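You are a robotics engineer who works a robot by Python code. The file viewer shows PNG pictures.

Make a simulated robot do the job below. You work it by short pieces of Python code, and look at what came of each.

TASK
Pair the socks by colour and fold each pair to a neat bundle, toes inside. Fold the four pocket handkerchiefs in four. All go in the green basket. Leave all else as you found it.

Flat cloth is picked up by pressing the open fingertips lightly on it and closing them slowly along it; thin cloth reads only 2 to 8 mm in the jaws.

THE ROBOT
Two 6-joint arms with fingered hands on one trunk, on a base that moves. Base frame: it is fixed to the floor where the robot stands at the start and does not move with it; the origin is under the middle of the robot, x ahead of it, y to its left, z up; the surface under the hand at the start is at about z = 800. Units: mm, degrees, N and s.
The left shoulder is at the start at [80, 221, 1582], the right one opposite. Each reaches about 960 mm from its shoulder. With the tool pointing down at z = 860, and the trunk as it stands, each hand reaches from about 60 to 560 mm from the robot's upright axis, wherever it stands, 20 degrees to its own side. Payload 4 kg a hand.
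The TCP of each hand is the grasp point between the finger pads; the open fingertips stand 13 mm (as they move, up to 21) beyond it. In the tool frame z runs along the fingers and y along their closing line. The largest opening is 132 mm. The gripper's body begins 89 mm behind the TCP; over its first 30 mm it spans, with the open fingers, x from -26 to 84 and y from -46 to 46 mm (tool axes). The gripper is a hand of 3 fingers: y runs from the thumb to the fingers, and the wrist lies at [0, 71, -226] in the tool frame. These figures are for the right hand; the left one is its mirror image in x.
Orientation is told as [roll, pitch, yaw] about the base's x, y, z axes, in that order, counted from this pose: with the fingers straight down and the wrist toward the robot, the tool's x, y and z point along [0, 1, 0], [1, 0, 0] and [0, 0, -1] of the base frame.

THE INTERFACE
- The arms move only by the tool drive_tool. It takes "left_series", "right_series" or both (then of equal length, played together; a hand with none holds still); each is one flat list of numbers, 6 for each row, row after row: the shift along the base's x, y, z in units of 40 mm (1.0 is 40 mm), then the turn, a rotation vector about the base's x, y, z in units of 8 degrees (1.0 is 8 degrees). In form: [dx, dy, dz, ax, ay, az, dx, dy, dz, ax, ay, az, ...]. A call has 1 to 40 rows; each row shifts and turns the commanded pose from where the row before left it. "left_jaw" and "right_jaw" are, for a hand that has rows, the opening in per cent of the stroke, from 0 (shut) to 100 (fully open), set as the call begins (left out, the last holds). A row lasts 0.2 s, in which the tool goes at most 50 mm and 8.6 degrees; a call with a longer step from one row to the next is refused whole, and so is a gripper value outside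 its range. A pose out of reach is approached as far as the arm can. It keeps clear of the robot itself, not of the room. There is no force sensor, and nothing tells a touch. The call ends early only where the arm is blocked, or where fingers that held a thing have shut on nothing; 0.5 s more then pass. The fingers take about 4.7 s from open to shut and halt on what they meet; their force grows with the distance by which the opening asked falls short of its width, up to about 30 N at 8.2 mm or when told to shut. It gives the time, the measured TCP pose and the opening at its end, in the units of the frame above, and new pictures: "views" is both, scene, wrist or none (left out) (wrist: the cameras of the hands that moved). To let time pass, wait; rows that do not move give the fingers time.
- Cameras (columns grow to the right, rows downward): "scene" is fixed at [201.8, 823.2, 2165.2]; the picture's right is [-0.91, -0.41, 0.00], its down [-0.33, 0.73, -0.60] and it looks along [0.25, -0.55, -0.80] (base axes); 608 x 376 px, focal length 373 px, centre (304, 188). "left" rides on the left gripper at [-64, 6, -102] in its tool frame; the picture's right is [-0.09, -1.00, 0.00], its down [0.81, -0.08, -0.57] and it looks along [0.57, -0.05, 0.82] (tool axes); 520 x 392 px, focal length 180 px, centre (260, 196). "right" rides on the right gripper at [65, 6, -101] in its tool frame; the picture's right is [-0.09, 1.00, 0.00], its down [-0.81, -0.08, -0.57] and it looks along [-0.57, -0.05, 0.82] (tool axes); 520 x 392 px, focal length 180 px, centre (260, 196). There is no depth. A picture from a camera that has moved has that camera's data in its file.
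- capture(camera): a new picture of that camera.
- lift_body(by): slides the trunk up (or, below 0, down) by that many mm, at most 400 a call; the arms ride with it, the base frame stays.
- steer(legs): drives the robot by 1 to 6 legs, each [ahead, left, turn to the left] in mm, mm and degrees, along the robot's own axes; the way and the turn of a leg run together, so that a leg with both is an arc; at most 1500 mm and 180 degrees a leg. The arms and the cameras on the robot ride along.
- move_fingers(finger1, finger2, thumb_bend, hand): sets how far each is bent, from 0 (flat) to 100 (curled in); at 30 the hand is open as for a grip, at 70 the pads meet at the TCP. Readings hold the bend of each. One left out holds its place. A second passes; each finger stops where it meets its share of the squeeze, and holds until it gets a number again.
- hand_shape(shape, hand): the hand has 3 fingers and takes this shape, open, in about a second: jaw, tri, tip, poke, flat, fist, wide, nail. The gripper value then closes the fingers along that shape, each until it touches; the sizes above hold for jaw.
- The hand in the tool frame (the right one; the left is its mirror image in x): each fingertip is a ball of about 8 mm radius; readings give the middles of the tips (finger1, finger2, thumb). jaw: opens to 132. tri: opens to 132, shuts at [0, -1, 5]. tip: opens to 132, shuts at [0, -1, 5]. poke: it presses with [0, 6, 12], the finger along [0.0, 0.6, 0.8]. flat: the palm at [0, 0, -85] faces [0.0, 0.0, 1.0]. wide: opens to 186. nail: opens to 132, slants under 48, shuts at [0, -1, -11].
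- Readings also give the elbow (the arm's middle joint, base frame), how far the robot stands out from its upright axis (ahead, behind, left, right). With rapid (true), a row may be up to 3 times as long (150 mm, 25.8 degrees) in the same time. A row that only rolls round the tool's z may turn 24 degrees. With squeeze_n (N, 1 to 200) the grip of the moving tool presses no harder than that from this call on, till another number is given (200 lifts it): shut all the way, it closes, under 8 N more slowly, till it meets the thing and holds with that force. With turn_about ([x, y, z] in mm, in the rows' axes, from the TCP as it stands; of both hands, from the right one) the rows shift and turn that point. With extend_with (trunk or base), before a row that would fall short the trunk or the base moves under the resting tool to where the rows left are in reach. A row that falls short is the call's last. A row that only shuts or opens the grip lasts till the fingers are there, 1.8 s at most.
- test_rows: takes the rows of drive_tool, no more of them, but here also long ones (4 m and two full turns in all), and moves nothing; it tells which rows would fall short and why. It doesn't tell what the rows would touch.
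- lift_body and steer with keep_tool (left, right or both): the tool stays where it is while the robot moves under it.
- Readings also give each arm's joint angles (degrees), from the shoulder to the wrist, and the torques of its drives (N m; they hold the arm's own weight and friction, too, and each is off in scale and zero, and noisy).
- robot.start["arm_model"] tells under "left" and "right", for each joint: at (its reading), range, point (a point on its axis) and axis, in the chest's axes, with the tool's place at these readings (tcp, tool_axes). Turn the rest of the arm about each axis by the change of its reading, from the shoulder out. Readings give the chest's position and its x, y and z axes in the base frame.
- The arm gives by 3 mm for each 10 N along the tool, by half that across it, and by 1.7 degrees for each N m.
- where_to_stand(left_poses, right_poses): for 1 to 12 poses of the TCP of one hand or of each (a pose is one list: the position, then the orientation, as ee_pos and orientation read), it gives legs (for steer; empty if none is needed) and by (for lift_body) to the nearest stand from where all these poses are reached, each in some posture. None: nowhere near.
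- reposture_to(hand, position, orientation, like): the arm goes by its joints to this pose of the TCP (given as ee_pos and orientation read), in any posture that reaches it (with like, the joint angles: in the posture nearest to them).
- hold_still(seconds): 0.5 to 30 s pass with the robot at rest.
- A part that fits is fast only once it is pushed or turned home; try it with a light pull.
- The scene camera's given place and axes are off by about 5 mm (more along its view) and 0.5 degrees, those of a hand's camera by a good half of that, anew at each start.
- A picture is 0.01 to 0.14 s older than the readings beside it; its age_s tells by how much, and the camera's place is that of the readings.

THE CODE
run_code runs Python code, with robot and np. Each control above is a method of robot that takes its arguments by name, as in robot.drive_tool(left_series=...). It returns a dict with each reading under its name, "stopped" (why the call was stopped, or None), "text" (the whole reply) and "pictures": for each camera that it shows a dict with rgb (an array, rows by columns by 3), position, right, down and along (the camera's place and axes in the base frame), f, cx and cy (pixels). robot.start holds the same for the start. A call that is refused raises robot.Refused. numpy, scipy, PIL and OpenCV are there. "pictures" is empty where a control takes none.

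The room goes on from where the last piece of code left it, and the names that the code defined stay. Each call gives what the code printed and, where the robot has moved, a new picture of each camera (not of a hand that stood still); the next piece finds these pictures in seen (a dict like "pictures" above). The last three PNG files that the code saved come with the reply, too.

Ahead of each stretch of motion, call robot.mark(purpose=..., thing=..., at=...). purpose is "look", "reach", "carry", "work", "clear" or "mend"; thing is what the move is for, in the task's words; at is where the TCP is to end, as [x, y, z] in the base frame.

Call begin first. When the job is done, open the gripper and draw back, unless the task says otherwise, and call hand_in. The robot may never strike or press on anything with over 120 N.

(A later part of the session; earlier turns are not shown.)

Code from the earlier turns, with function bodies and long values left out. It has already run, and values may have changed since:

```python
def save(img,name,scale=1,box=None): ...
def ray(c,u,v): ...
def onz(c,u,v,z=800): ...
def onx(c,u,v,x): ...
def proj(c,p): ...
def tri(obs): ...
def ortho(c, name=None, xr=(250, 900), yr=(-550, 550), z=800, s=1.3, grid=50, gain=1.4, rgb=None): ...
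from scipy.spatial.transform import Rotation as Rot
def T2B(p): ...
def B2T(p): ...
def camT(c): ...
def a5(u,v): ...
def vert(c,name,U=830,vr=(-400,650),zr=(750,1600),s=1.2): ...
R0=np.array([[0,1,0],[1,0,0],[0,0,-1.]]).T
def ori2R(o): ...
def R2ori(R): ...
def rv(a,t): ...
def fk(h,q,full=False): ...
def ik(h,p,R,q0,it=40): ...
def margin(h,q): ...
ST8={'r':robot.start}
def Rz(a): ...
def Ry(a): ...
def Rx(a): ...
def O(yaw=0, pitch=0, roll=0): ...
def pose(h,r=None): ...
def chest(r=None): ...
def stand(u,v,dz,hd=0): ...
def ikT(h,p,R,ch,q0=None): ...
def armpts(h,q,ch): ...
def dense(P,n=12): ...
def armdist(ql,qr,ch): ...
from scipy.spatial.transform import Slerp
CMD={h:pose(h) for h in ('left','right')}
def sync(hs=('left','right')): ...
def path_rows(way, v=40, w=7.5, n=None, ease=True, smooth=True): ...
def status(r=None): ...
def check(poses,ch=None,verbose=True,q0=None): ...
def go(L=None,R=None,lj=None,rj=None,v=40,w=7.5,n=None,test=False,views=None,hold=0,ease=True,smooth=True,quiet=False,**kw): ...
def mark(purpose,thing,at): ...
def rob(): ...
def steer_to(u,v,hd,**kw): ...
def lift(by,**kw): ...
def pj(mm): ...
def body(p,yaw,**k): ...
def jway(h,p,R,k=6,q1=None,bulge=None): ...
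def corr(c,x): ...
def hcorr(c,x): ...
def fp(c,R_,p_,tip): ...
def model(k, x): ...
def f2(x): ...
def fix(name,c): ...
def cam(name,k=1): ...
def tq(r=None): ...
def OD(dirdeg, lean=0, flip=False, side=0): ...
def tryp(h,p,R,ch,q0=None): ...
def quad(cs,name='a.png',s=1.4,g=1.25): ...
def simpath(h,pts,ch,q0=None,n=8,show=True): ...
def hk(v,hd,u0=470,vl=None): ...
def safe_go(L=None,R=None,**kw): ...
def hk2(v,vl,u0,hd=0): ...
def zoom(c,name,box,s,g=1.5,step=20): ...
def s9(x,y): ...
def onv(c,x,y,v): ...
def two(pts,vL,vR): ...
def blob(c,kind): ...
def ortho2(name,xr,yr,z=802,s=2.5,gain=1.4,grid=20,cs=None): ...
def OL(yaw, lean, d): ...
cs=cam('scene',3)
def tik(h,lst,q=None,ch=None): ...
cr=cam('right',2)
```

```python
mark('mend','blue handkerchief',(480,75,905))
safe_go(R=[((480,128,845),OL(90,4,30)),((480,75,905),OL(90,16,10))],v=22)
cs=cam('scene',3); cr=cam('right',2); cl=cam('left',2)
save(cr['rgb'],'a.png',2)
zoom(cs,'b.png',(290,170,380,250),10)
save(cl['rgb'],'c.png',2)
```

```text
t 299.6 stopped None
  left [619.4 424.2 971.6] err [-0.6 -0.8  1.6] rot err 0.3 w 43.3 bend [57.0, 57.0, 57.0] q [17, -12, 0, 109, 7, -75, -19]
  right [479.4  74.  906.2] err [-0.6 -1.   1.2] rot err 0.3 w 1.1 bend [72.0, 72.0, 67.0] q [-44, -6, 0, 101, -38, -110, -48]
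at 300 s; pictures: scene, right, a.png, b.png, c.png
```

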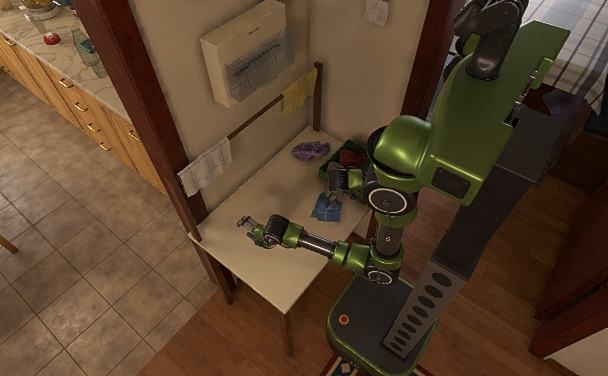

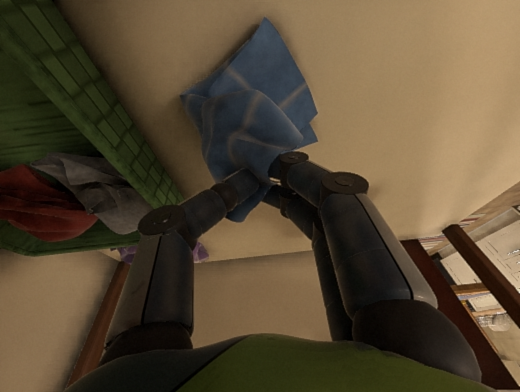

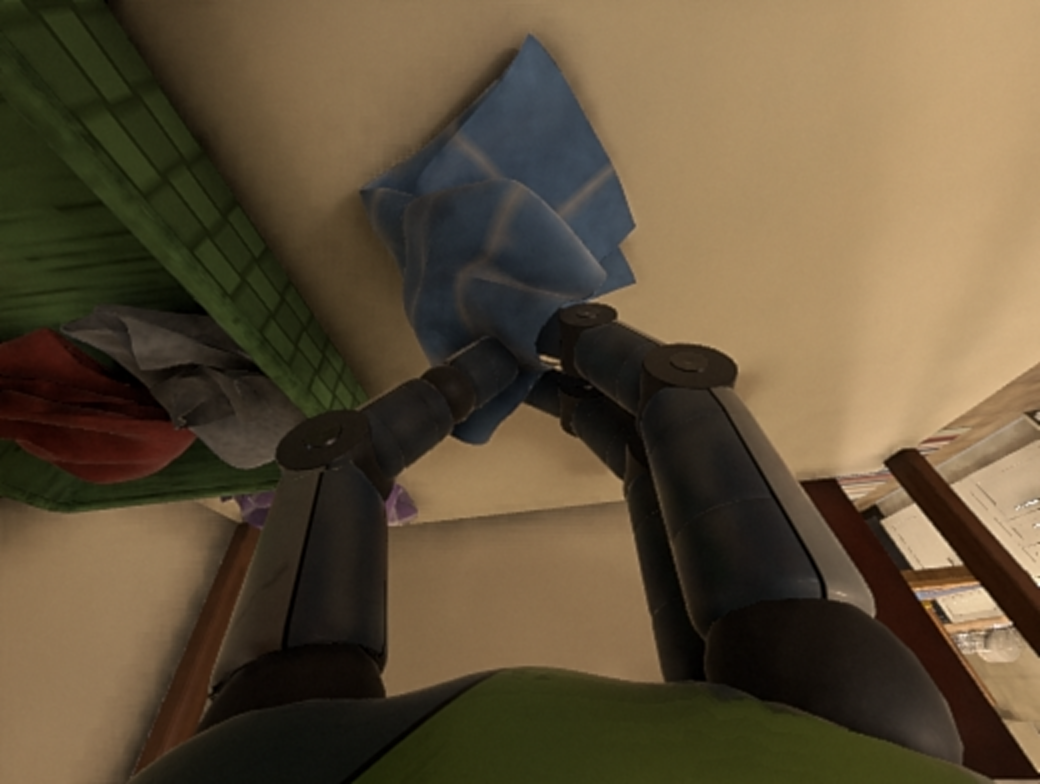

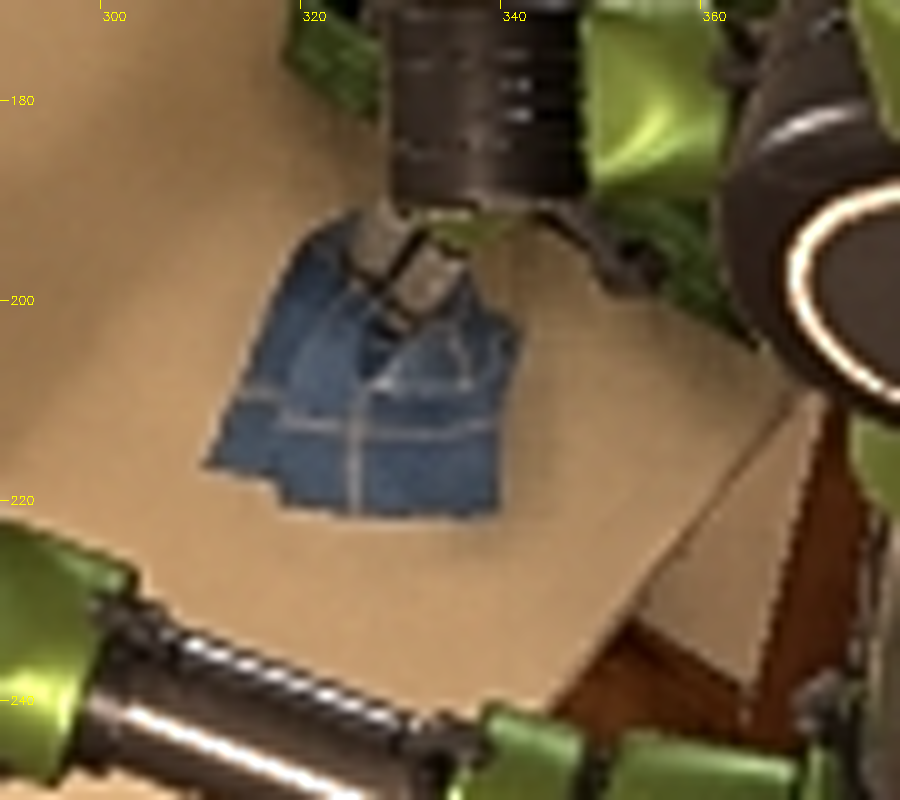

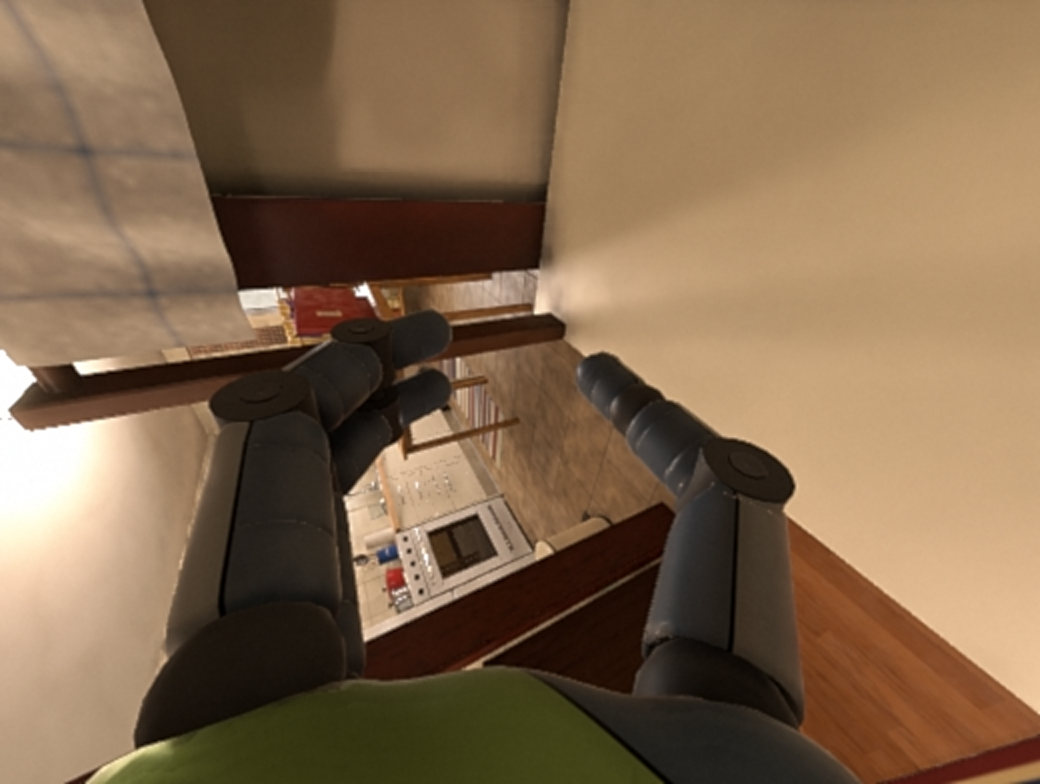

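```python
ortho2('a.png',(380,600),(-20,200),z=803,s=3.5,cs=(cs,cr))
import json
print(json.dumps(robot.start['arm_model']['left'])[:1500])
```

```text
{"at": [41.98, 34.04, 0.0, 48.0, -26.97, -111.8, -45.55], "range": [[-107.0, 107.0], [-66.0, 124.0], [0.0, 0.0], [2.0, 147.0], [-164.0, 164.0], [-115.0, 115.0], [-172.0, 172.0]], "point": [[75.1, 241.8, 99.1], [75.4, 240.5, -4.5], [122.5, 281.4, -98.1], [255.6, 398.3, -295.4], [332.5, 466.6, -348.8], [503.8, 620.2, -382.5], [459.1, 618.9, -436.3]], "axis": [[-0.0029, 0.0125, 0.9999], [0.6688, -0.7434, 0.0112], [0.0, 0.0, 0.0], [0.6688, -0.7434, 0.0112], [-0.7367, -0.6606, 0.1447], [0.5506, -0.7101, -0.4387], [0.638, 0.0192, 0.7698]], "slides": [false, false, false, false, false, false, false], "tcp": [434.5, 614.8, -608.4], "tool_axes": [[-0.0014, 0.9997, -0.0238], [1.0, 0.0015, 0.0062], [0.0062, -0.0238, -0.9997]]}
at 300 s; pictures: a.png
```

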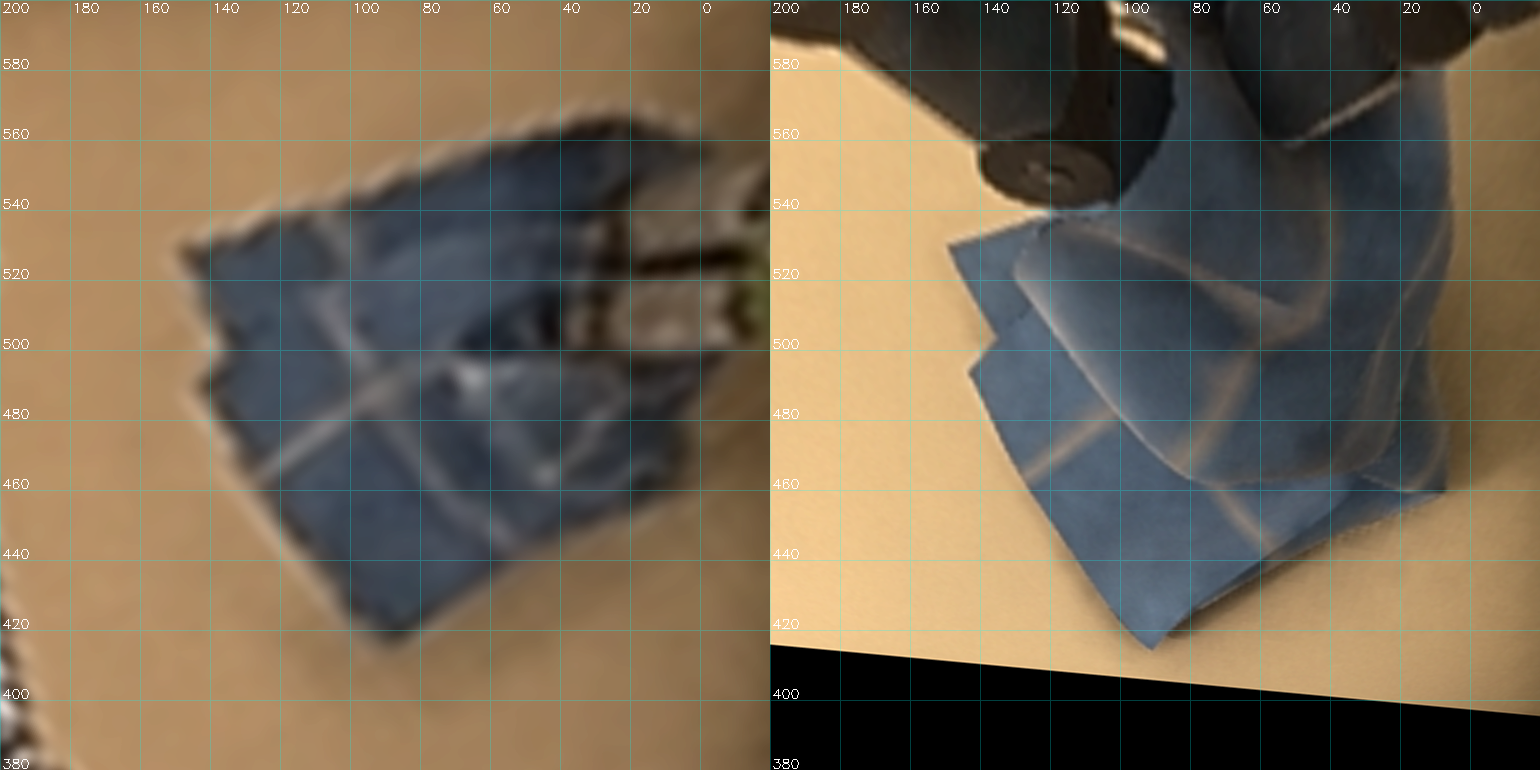

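```python
tik('right',[((470,-5,890),OL(95,15,0)),((515,110,880),OL(108,10,30)),((524.5,131.5,835),OD(110,0)),((524.5,131.5,814),OD(110,0))])
mark('mend','blue handkerchief',(524,131,835))
safe_go(R=[((478,30,905),OL(92,16,5)),((470,-12,880),OL(95,14,0))],v=30,quiet=True)
go(R=[((470,-14,882),None)],rj=pj(28),hold=2,quiet=True)
safe_go(R=[((480,10,915),OL(98,16,10)),((515,105,885),OL(108,10,30)),((524.5,131.5,838),OD(110,0))],v=32)
cs=cam('scene',3); cr=cam('right',2)
ortho2('a.png',(380,600),(-20,200),z=803,s=3.5,cs=(cs,cr))
save(cr['rgb'],'b.png',2)
```

```text
[470  -5 890] 0.2 16 [-33, -14, 0, 106, -43, -99, -59]
[515 110 880] 0.0 17 [-40, 1, 0, 91, -38, -98, -66]
[524. 132. 835.] 0.2 18 [-40, 11, 0, 70, -37, -97, -68]
[524. 132. 814.] 0.0 22 [-40, 12, 0, 65, -37, -93, -65]
t 305.0 stopped None
  left [619.3 424.  971.6] err [-0.7 -1.   1.6] rot err 0.3 w 43.3 bend [57.0, 57.0, 57.0] q [17, -12, 0, 109, 7, -75, -19]
  right [523.9 131.  838.9] err [-0.6 -0.5  0.9] rot err 0.3 w 28.9 bend [61.0, 61.0, 61.0] q [-42, 12, 0, 70, -37, -98, -66]
at 305 s; pictures: scene, right, a.png, b.png
```

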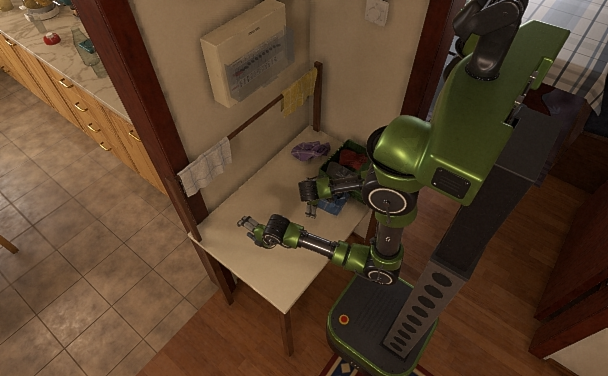

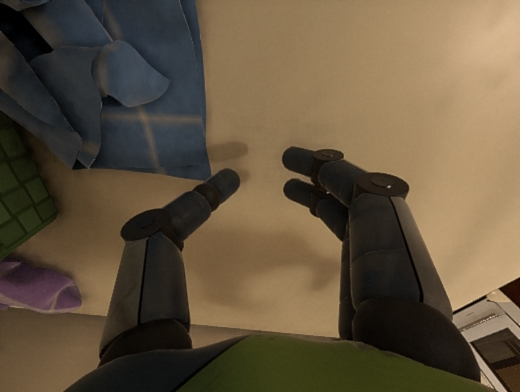

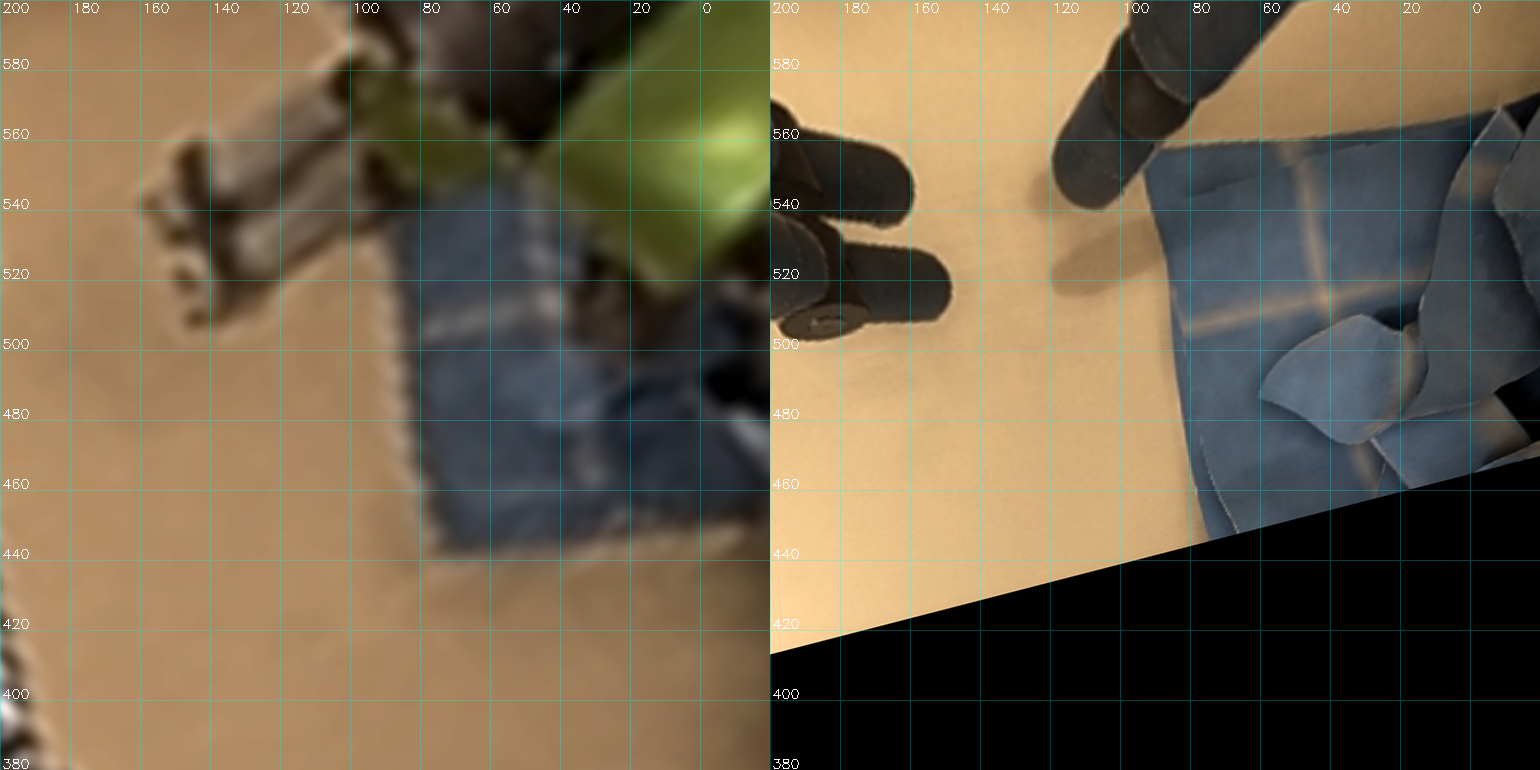

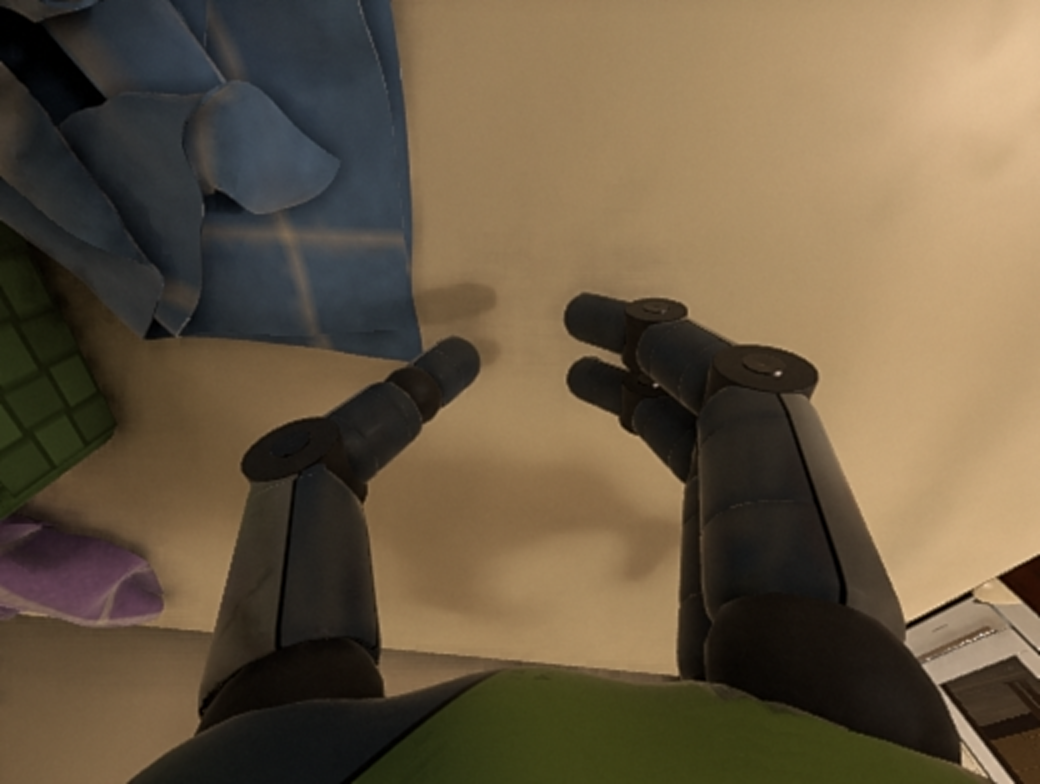

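```python
def body(h,q,ch):
    cp,cR=ch;p,R,pts,_=fk(h,q,True);sx=1 if h=='right' else -1
    S=[]
    def seg(a,b,ra,rb,n=8):
        for s in np.linspace(0,1,n): S.append(np.r_[cR@(a+(b-a)*s)+cp,ra+(rb-ra)*s])
    seg(pts[1],pts[3],65,62);seg(pts[3],pts[5],48,46,12);seg(pts[5],pts[5],60,60,1)
    seg(pts[6],p+R@np.array([0,5,-120.]),42,40,4)
    seg(p+R@np.array([sx*20,0,-105.]),p+R@np.array([sx*62,0,-105.]),44,25,3)
    for y in(-30,30): seg(p+R@np.array([0,y,-80.]),p+R@np.array([0,y,-35.]),24,22,3)
    seg(p,p,20,20,1)
    return np.array(S)
def clear2(ql,qr,ch):
    a=body('left',ql,ch);b=body('right',qr,ch)
    return (np.linalg.norm(a[:,None,:3]-b[None,:,:3],axis=2)-a[:,None,3]-b[None,:,3]).min()
def elb(h,q,ch):
    p,R,pts,_=fk(h,q,True);return pts[3]
def pairR(dirdeg,lean,sl,sr):
    # both hands flipped (cameras outward); closing line along dirdeg; lean>0: fingertips toward the thumb side; sl,sr splay
    return Rz(dirdeg)@Ry(lean)@Rx(sl)@R0, Rz(dirdeg)@Ry(lean)@Rx(-sr)@R0
RL,RR=pairR(90,0,10,10);print(RL[:,2].round(2),RR[:,2].round(2), pairR(90,30,0,0)[0][:,2].round(2))
def evalstand(st,seq,show=False):
    ch=stand(*st);q={'left':None,'right':np.array(ST8['r']['right_joint angles'],float)};E=0;M=999;C=999;EL=999
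    for pl,pr,(Rl,Rr) in seq:
        for h,p,R in(('left',pl,Rl),('right',pr,Rr)):
            q[h],e=ikT(h,p,R,ch,q[h]);E=max(E,e);M=min(M,margin(h,q[h]))
        c=clear2(q['left'],q['right'],ch);C=min(C,c)
        if show: print(np.round(pl),round(E),round(c),q['left'].round().astype(int).tolist(),q['right'].round().astype(int).tolist(),elb('right',q['right'],ch).round())
    return round(E),round(M),round(C)
def pr(u,v,z,d,lean,sl=9,sr=12,sep=74):
    e=Rz(d-90)@np.array([1.,0,0]);c=np.array([u,v,z],float)
    return c+e*sep/2,c-e*sep/2,pairR(d,lean,sl,sr)
seq=[pr(495.5,66.5,815,98,0),pr(480,20,950,95,15),pr(440,-60,1100,90,30),pr(430,-175,1040,90,30),pr(430,-255,920,90,30),pr(430,-195,835,90,10)]
print(rob());print(evalstand((81.5,112.6,-70,1.3),seq,True))
```

```text
[-0.17  0.   -0.98] [ 0.17 -0.   -0.98] [-0.   -0.5  -0.87]
(np.float64(81.28015392584574), np.float64(112.44952902431748), 1.299999999999999)
[532.  72. 815.] 0 -6 [-28, 14, 0, 61, 41, -64, 113] [-41, -7, 0, 86, -38, -95, -49] [  72. -209. -376.]
[517.  23. 950.] 19 -23 [-28, 8, 0, 88, 51, -75, 120] [-45, -9, 0, 107, -55, -115, -65] [  59. -223. -375.]
[ 477.  -60. 1100.] 88 -14 [-35, 10, 0, 104, 60, -76, 131] [-46, -12, 0, 128, -87, -115, -98] [  50. -233. -374.]
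[ 467. -175. 1040.] 88 6 [-47, 18, 0, 82, 59, -60, 125] [-24, -27, 0, 129, -73, -109, -85] [ -51. -262. -349.]
[ 467. -255.  920.] 88 24 [-52, 35, 0, 34, 82, -43, 90] [-1, -29, 0, 110, -71, -80, -73] [ -71. -209. -346.]
[ 467. -195.  835.] 88 30 [-53, 41, 0, 19, 60, -38, 103] [0, -27, 0, 102, -53, -73, -69] [ -61. -207. -350.]
(88, 0, -23)
at 305 s; pictures: none, as the robot has not moved
```

```python
def baseclear(u,v,hd):
    pts=np.array([[375,480],[405,480],[380,-245],[410,-245],[380,-275],[330,-285],[330,-420]],float)
    d=(pts-[u,v])@Rz(hd)[:2,:2]
    a=np.abs(d)-[250,250]
    return np.min(np.linalg.norm(np.maximum(a,0),axis=1)+np.minimum(a.max(1),0))
import time,itertools
t0=time.time()
qL0=np.array([-28,14,0,61,41,-64,113.]);qR0=np.array([-41,-7,0,86,-38,-95,-49.])
def evalstand(st,seq,show=False):
    ch=stand(*st);q={'left':qL0.copy(),'right':qR0.copy()};E=0;M=999;C=999
    for pl,pr_,(Rl,Rr) in seq:
        for h,p,R in(('left',pl,Rl),('right',pr_,Rr)):
            q[h],e=ikT(h,p,R,ch,q[h]);E=max(E,e);M=min(M,margin(h,q[h]))
        c=clear2(q['left'],q['right'],ch);C=min(C,c)
        if show: print(np.round(pl),round(E),round(c),q['left'].round().astype(int).tolist(),q['right'].round().astype(int).tolist(),elb('right',q['right'],ch).round())
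    return round(E),round(M),round(C)
seq=[pr(495.5,66.5,815,98,0,9,14),pr(470,-20,950,95,0,5,20),pr(440,-130,1090,90,10,-5,30),pr(430,-175,1040,90,20,0,25),pr(430,-255,920,90,30,0,25),pr(430,-195,835,90,10,5,20)]
res=[]
for hd in(0,-20,-40,-60):
  for u in(20,80,140):
    for v in(60,140,220,300):
      if baseclear(u,v,hd)<35: continue
      for dz in(-70,-170):
        res.append(((u,v,dz,hd),evalstand((u,v,dz,hd),seq)))
print(time.time()-t0)
for r in sorted(res,key=lambda r:(r[1][0]>2,-min(r[1][1],r[1][2])))[:14]: print(r)
```

```text
4.907681465148926
((20, 300, -170, -40), (0, 15, 18))
((80, 220, -70, -40), (0, 15, 16))
((20, 300, -70, -60), (0, 18, 11))
((80, 300, -70, -60), (0, 11, 22))
((80, 300, -170, -40), (0, 10, 27))
((140, 220, -70, -40), (0, 8, 27))
((80, 300, -170, -60), (0, 8, 18))
((80, 220, -170, -40), (0, 7, 11))
((20, 220, -70, -40), (0, 22, 6))
((140, 300, -70, -40), (0, 6, 34))
((140, 220, -70, -60), (0, 6, 15))
((20, 220, -170, -20), (0, 5, 6))
((140, 140, -70, -40), (0, 10, 5))
((20, 300, -170, -60), (0, 14, 5))
at 305 s; pictures: none, as the robot has not moved
```

```python
seqL=[pr(495.5,66.5,815,98,0,9,13),pr(470,-20,950,95,0,5,20),pr(440,-130,1080,90,10,-5,28),pr(430,-165,1040,90,15,0,25),pr(430,-255,920,90,30,0,25),pr(430,-190,835,90,10,5,20),pr(430,-150,835,90,0,5,20),pr(430,-70,900,90,0,5,20)]
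res=[]
for hd in(-30,-35,-40,-45,-50):
  for u in(60,90,120):
    for v in(180,210,240,270):
      if baseclear(u,v,hd)<45: continue
      res.append(((u,v,-70,hd),evalstand((u,v,-70,hd),seqL),round(baseclear(u,v,hd))))
for r in sorted(res,key=lambda r:(r[1][0]>2,-min(r[1][1],r[1][2])))[:10]: print(r)
print(evalstand((90,220,-70,-40),seqL,True))
print(ST8['r']['text'][-900:])
```

```text
((60, 240, -70, -30), (0, 17, 17), 115)
((60, 240, -70, -35), (0, 18, 16), 127)
((60, 270, -70, -40), (0, 16, 20), 113)
((60, 270, -70, -45), (0, 16, 18), 121)
((90, 240, -70, -35), (0, 15, 20), 110)
((60, 270, -70, -50), (0, 15, 15), 126)
((90, 210, -70, -35), (0, 15, 14), 135)
((90, 270, -70, -35), (0, 14, 25), 85)
((60, 240, -70, -40), (0, 17, 14), 136)
((90, 240, -70, -40), (0, 14, 19), 117)
[532.  72. 815.] 0 15 [2, -6, 0, 86, 37, -60, 126] [-56, 5, 0, 73, -42, -76, -67] [ 116. -146. -370.]
[507. -17. 950.] 0 34 [-13, -2, 0, 104, 24, -71, 149] [-45, -7, 0, 108, -40, -82, -84] [  71. -212. -376.]
[ 477. -130. 1080.] 0 34 [-27, 8, 0, 112, 14, -73, 158] [-32, -12, 0, 129, -44, -81, -98] [  45. -226. -374.]
[ 467. -165. 1040.] 0 34 [-27, 9, 0, 103, 21, -61, 155] [-28, -13, 0, 123, -48, -74, -97] [  34. -229. -373.]
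[ 467. -255.  920.] 0 34 [-29, 14, 0, 69, 54, -25, 121] [-20, -11, 0, 94, -74, -50, -73] [  44. -218. -374.]
[ 467. -190.  835.] 0 34 [-27, 18, 0, 58, 38, -36, 134] [-22, -8, 0, 86, -52, -54, -79] [  65. -210. -376.]
[ 467. -150.  835.] 0 34 [-26, 16, 0, 63, 26, -46, 146] [-23, -9, 0, 90, -39, -57, -84] [  60. -213. -375.]
[467. -70. 900.] 0 34 [-22, 2, 0, 92, 24, -62, 148] [-38, -12, 0, 104, -40, -74, -80] [  42. -232. -373.]
(0, 14, 15)
.2], [-0.1, -30.9, 3.9]]
left_joint angles: [16.7, -11.9, 0.0, 108.7, 7.2, -75.4, -18.6]
left_joint torques: [-1.0, 5.19, 0.11, 7.53, 0.2, 0.48, 0.04]
left_elbow: [190.0, 287.0, 1137.0]
right_ee_pos: [540.0, 3.2, 838.9]
right_orientation: [0.0, -0.3, 96.2]
right_gripper_width: 28.9
right_shape: jaw
right_bend: [61.0, 61.0, 61.0]
right_fingertips: [[11.9, 21.6, 5.7], [-12.3, 21.9, 5.1], [-0.5, -22.9, 4.7]]
right_joint angles: [-41.9, 12.1, 0.0, 69.7, -36.8, -98.1, -66.5]
right_joint torques: [0.29, 12.05, -0.02, 4.93, -0.47, -0.29, 0.0]
right_elbow: [236.0, -84.0, 1153.0]
right joints allow a turn about the tool's z of: [50.0, -90.0]
trunk travel left (down, up): [-765.0, 75.0]
robot x, y, heading: [105.6, 90.0, -12.4]
stands out: [580.0, 290.0, 350.0, 330.0]
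chest position: [114.5, 80.3, 1513.0]
chest axes: [[0.9767, -0.2146, -0.0081], [0.2146, 0.9767, 0.0061], [0.0066, -0.0077, 0.9999]]
at 305 s; pictures: none, as the robot has not moved
```

```python
NEW=(75,235,-34)
def rel(p,R,frm,to):
    A=Rz(to[2]-frm[2]);d=np.array(p,float)-[frm[0],frm[1],0]
    return A@d+[to[0],to[1],0],A@R
RLp,RRp=pairR(98,0,9,13)
pl,Rl=rel((555,95,880),RLp,NEW,rob());print(pl)
wl=jway('left',pl,Rl,k=6)
for p,R in wl: print(p.round(),R[:,2].round(2))
wr=[((524.5+(459-524.5)*s,131.5+(70-131.5)*s,838+(875-838)*min(1,2*s)),Slerp([0,1],Rot.from_matrix([CMD['right'][1],RRp]))(s).as_matrix()) for s in np.linspace(0,1,7)[1:]]
def check2(L,R,ch=None,v=40,w=7.5,show=True):
    ch=ch or chest();way={}
    if L is not None: way['left']=L
    if R is not None: way['right']=R
    rows,poses=path_rows(way,v,w);q={h:np.array(ST8['r'][h+'_joint angles'],float) for h in('left','right')}
    E=0;M=999;C=[]
    for i in range(len(next(iter(poses.values())))):
        for h in poses:
            q[h],e=ikT(h,*poses[h][i],ch,q[h]);E=max(E,e);M=min(M,margin(h,q[h]))
        C.append(clear2(q['left'],q['right'],ch))
    print('rows',len(C),'err',round(E,1),'margin',round(M),'clear',round(min(C)),{h:q[h].round().astype(int).tolist() for h in q})
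    return q
q=check2(wl,wr)
r0=np.array(rob());qr=q['right']
for s in np.linspace(0,1,6):
    st=r0+(np.array(NEW)-r0)*s;ch=stand(st[0],st[1],-70,st[2])
    qr,e=ikT('right',*wr[-1],ch,qr);print(st.round(),round(e),round(margin('right',qr)),round(clear2(q['left'],qr,ch)),round(baseclear(*st)),qr.round())
```

```text
[553.92626458 275.56192612 880.        ]
[629. 441. 960.] [ 0.85  0.18 -0.49]
[629. 437. 941.] [ 0.74  0.31 -0.59]
[618. 419. 918.] [ 0.57  0.36 -0.74]
[599. 385. 895.] [ 0.35  0.3  -0.89]
[577. 336. 880.] [ 0.11  0.13 -0.98]
[554. 276. 880.] [-0.11 -0.11 -0.99]
rows 21 err 0.2 margin 11 clear 92 {'left': [0, -1, 0, 93, 36, -71, 130], 'right': [-44, -8, 0, 98, -39, -104, -53]}
[ 81. 112.   1.] 0 12 115 121 [ -42.   -8.    0.   98.  -39. -103.  -54.]
[ 80. 137.  -6.] 0 16 101 121 [-44.  -7.   0.  96. -40. -99. -58.]
[ 79. 161. -13.] 0 19 85 126 [-46.  -5.   0.  94. -41. -96. -62.]
[ 78. 186. -20.] 0 23 69 128 [-47.  -3.   0.  92. -41. -92. -66.]
[ 76. 210. -27.] 0 26 52 126 [-49.  -1.   0.  90. -41. -89. -70.]
[ 75. 235. -34.] 0 30 33 121 [-51.   2.   0.  87. -41. -85. -74.]
at 305 s; pictures: none, as the robot has not moved
```

```python
mark('mend','blue handkerchief',(459,70,875))
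safe_go(L=wl,R=wr,lj=pj(28),rj=pj(28),quiet=True)
steer_to(*NEW,keep_tool='right')
cs=cam('scene',3); cr=cam('right',2); cl=cam('left',2)
ortho2('a.png',(400,620),(-70,150),z=803,s=3.2,cs=(cl,cr))
ortho(cs,'b.png',xr=(330,900),yr=(-320,550),z=802,s=1.2)
```

```text
robot [ 71.1 234.8 -33.8]
t 315.3 stopped None
  left [554.   95.8 881.4] err [0. 0. 0.] rot err 0.0 w 27.0 bend [61.0, 61.0, 62.0] q [1, -3, 0, 95, 36, -72, 129]
  right [459.   70.6 875.9] err [0. 0. 0.] rot err 0.0 w 28.9 bend [61.0, 61.0, 61.0] q [-54, 2, 0, 88, -42, -88, -72]
at 315 s; pictures: scene, right, left, a.png, b.png
```

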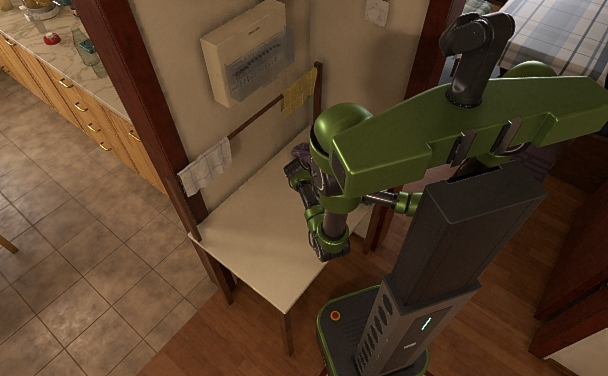

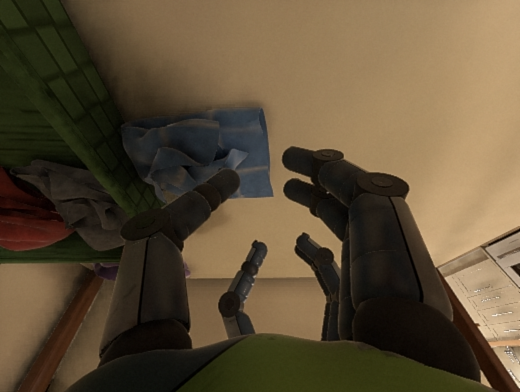

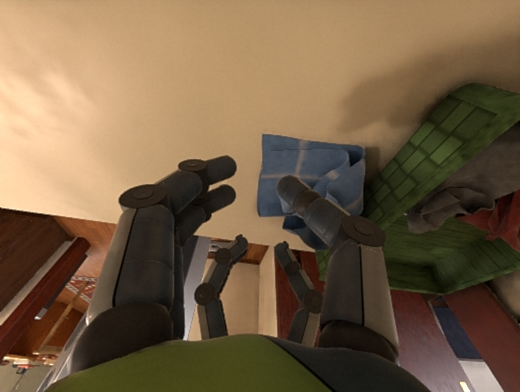

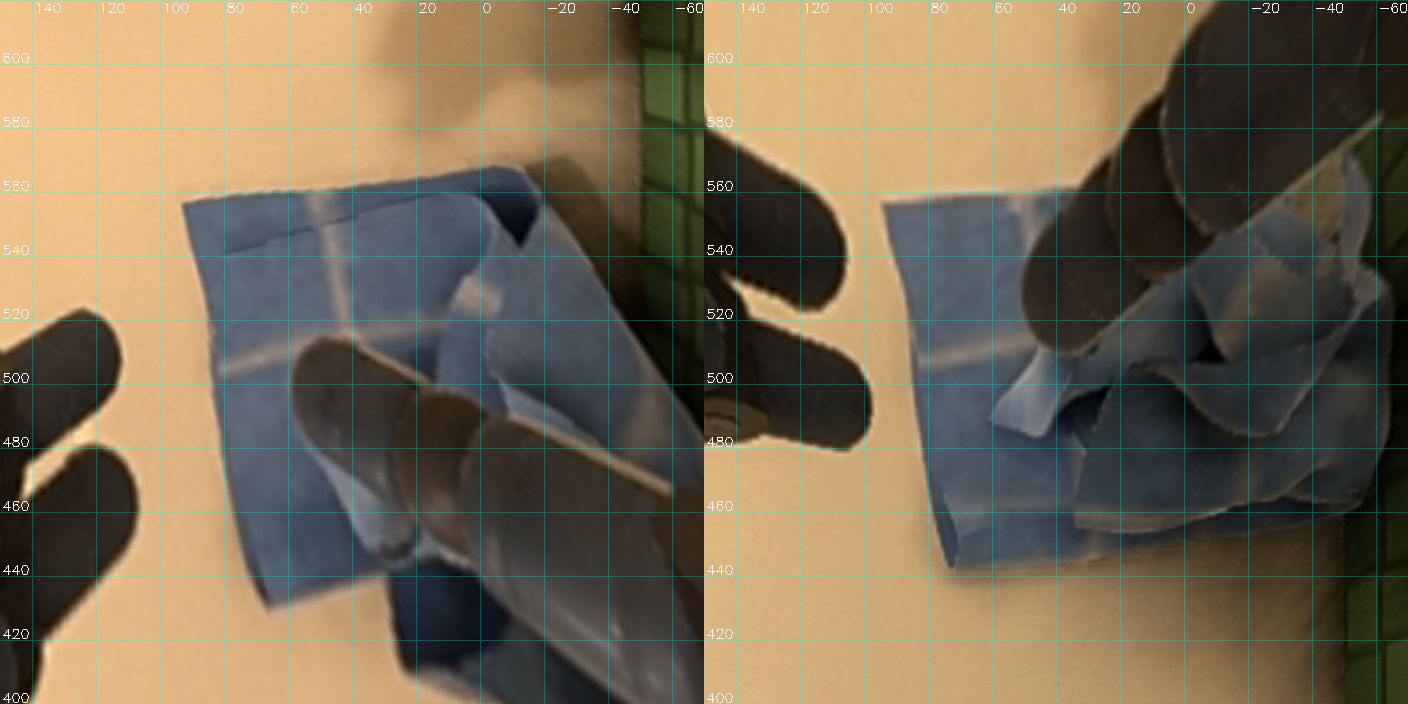

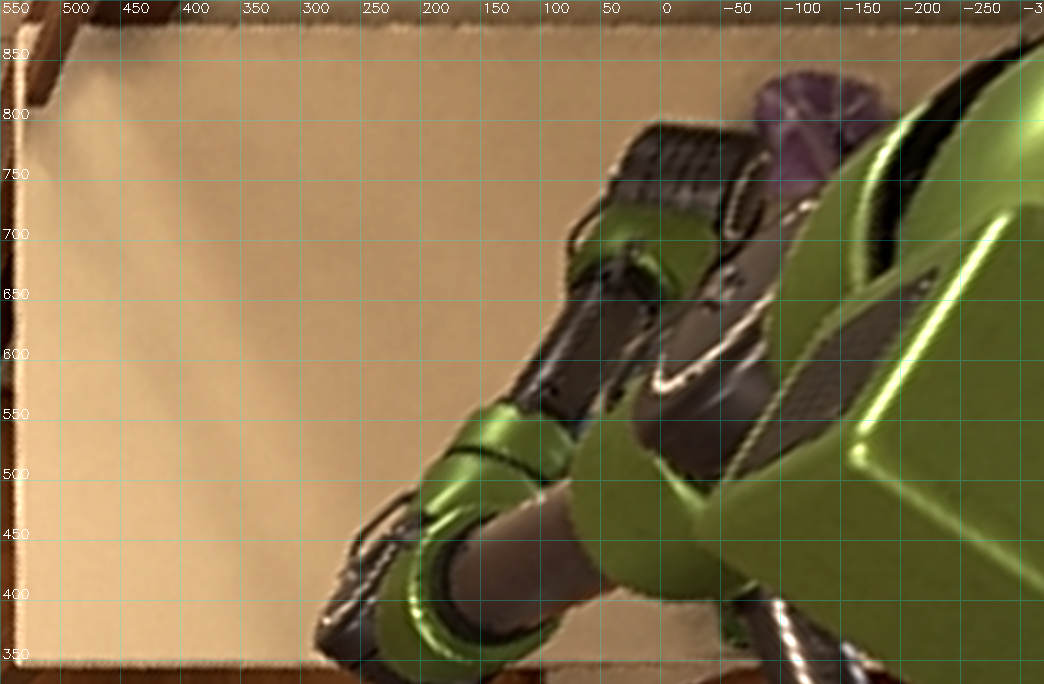

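```python
RLp,RRp=pairR(100,0,9,12)
mark('mend','blue handkerchief',(457,66,814))
L=[((533,84,845),RLp),((528,76,825),RLp),((528,74.5,814),RLp)]
R=[((455,82,845),RRp),((456,74,824),RRp),((457.5,66,814),RRp)]
check2(L,R,v=20)
safe_go(L=L,R=R,v=20)
cr=cam('right',2); cl=cam('left',2)
quad([cl,cr],'a.png')
```

```text
rows 5 err 0.2 margin 29 clear 8 {'left': [-7, -2, 0, 83, 36, -57, 130], 'right': [-51, 2, 0, 77, -42, -77, -69]}
t 316.9 stopped None
  left [527.7  74.8 816.6] err [-0.3  0.3  2.6] rot err 0.2 w 27.0 bend [62.0, 61.0, 62.0] q [-4, -3, 0, 84, 37, -58, 128]
  right [457.8  66.8 817.3] err [0.3 0.8 3.3] rot err 0.3 w 29.6 bend [61.0, 61.0, 61.0] q [-53, 4, 0, 76, -43, -78, -68]
at 317 s; pictures: scene, right, left, a.png
```

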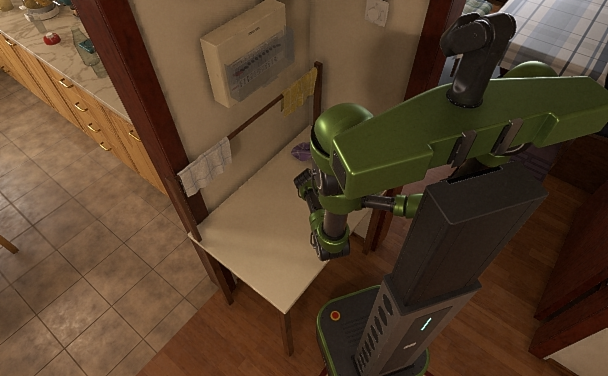

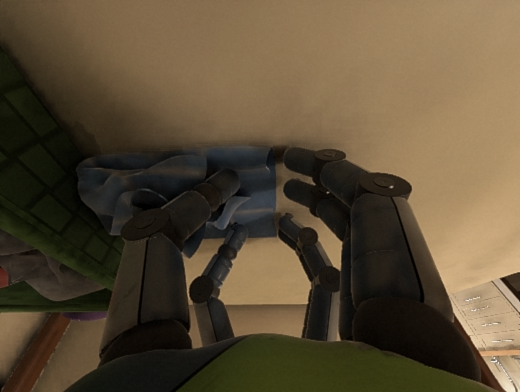

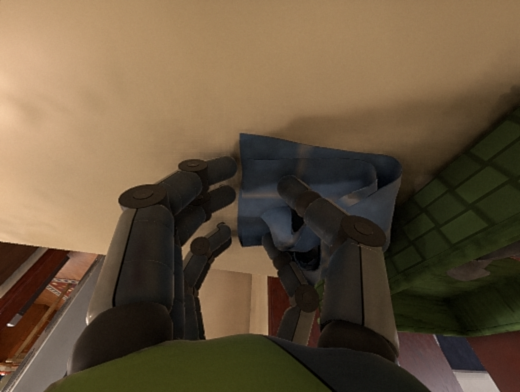

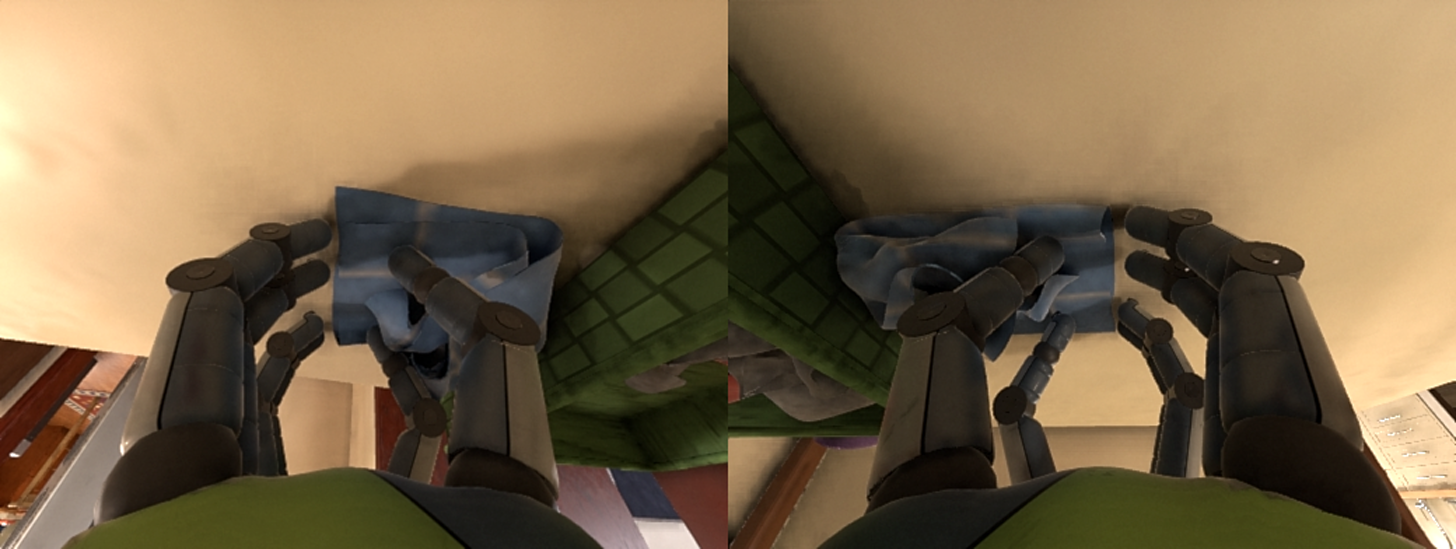

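```python
go(L=[(None,None)],R=[(None,None)],lj=0,rj=0,hold=6)
cr=cam('right',2); cl=cam('left',2)
quad([cl,cr],'a.png')
zoom(cl,'b.png',(190,110,410,290),4); zoom(cr,'c.png',(110,110,330,290),4)
```

```text
t 322.5 stopped None
  left [526.2  73.1 815. ] err [-1.8 -1.4  1. ] rot err 0.1 w 0.0 bend [73.0, 76.0, 70.0] q [-5, -3, 0, 84, 37, -58, 128]
  right [456.3  64.4 814.6] err [-1.2 -1.6  0.6] rot err 0.2 w 0.0 bend [69.0, 73.0, 70.0] q [-53, 3, 0, 76, -43, -78, -68]
at 325 s; pictures: scene, right, left, a.png, b.png, c.png
```

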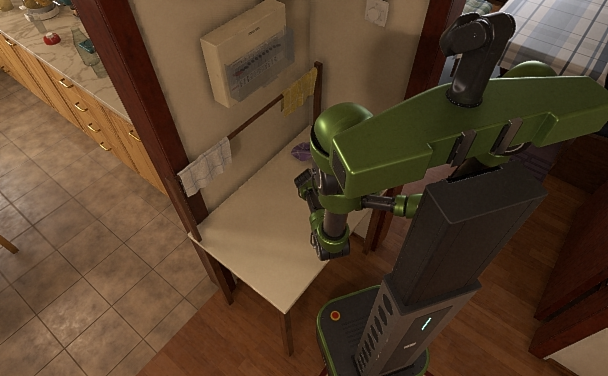

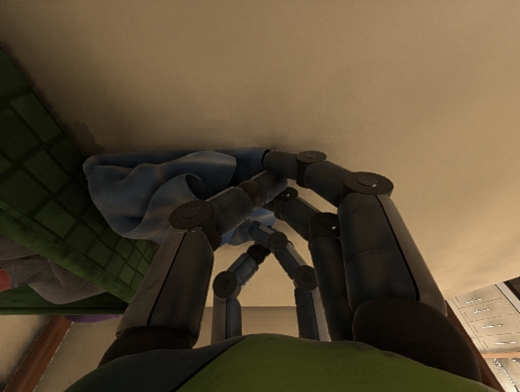

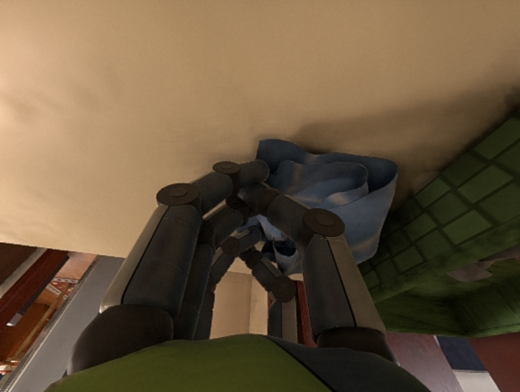

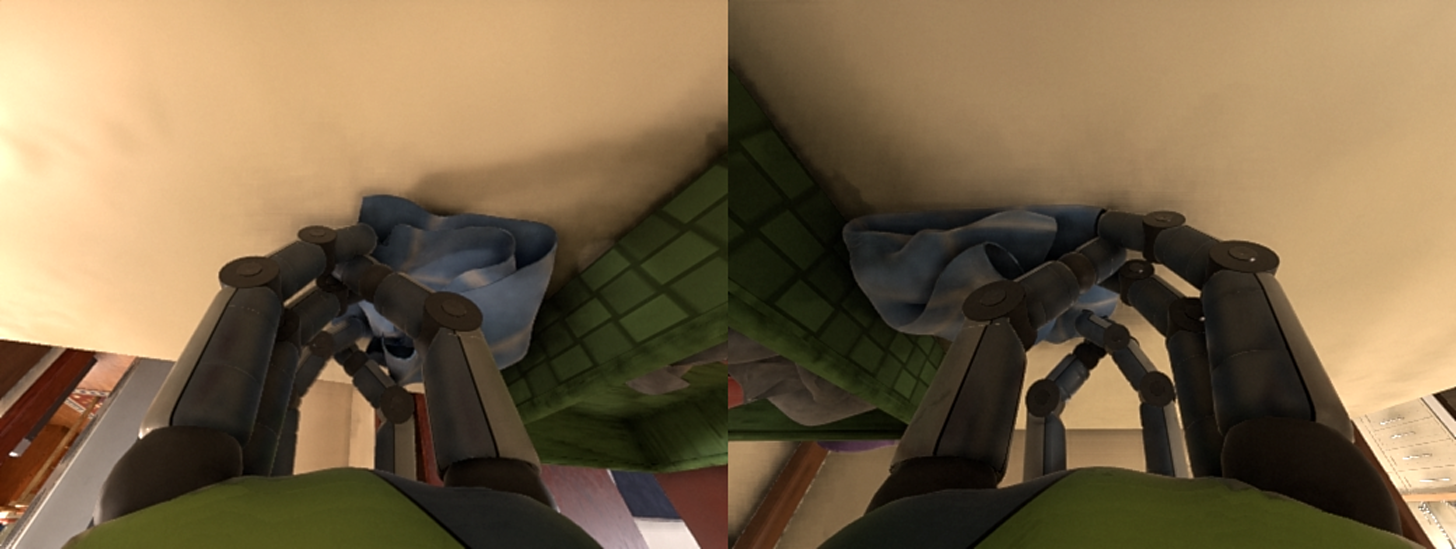

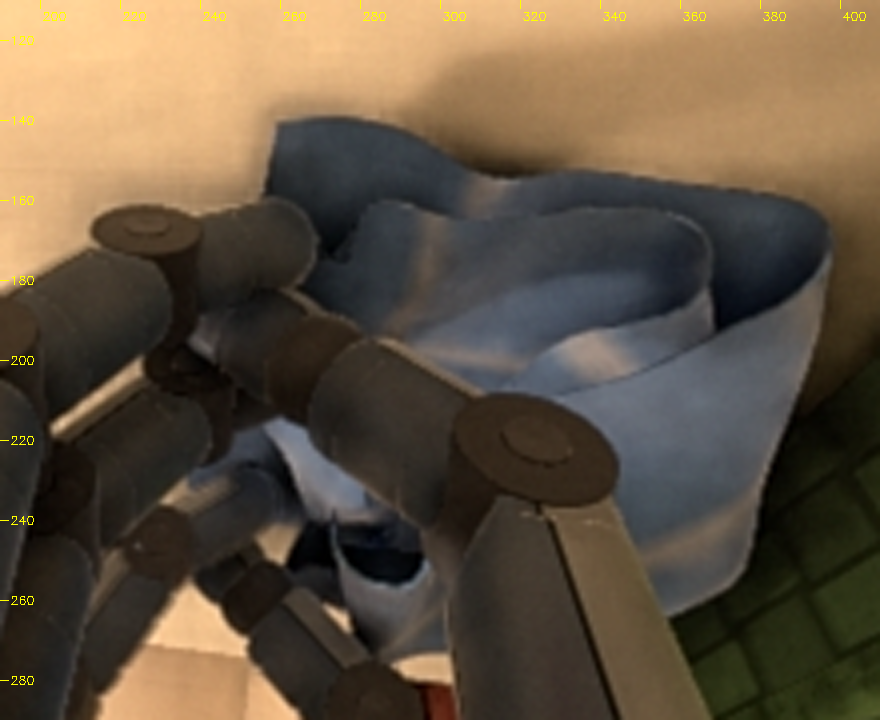

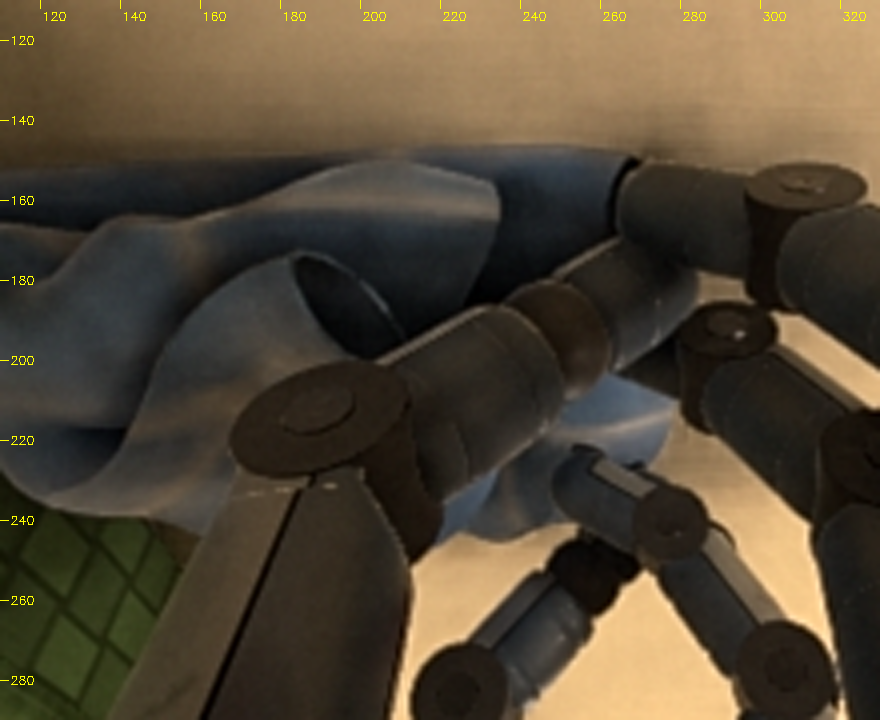

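```python
r=ST8['r']
for h in('left','right'):
    p,Rm=pose(h);t=np.array(r[h+'_fingertips']);print(h,t.tolist(),(p+t@Rm.T).round(1).tolist())
ortho2('a.png',(400,620),(-70,150),z=803,s=3.2,cs=(cl,cr))
```

```text
left [[-12.8, 1.0, 3.0], [12.4, -6.9, 1.1], [0.1, 6.2, 0.3]] [[538.0, 76.2, 810.0], [515.1, 64.1, 815.8], [524.9, 79.2, 814.7]]
right [[11.8, 10.6, 2.6], [-12.0, 1.2, 3.8], [0.2, 5.0, 0.1]] [[443.6, 72.9, 809.6], [468.4, 67.8, 813.4], [455.3, 69.3, 814.5]]
at 325 s; pictures: a.png
```

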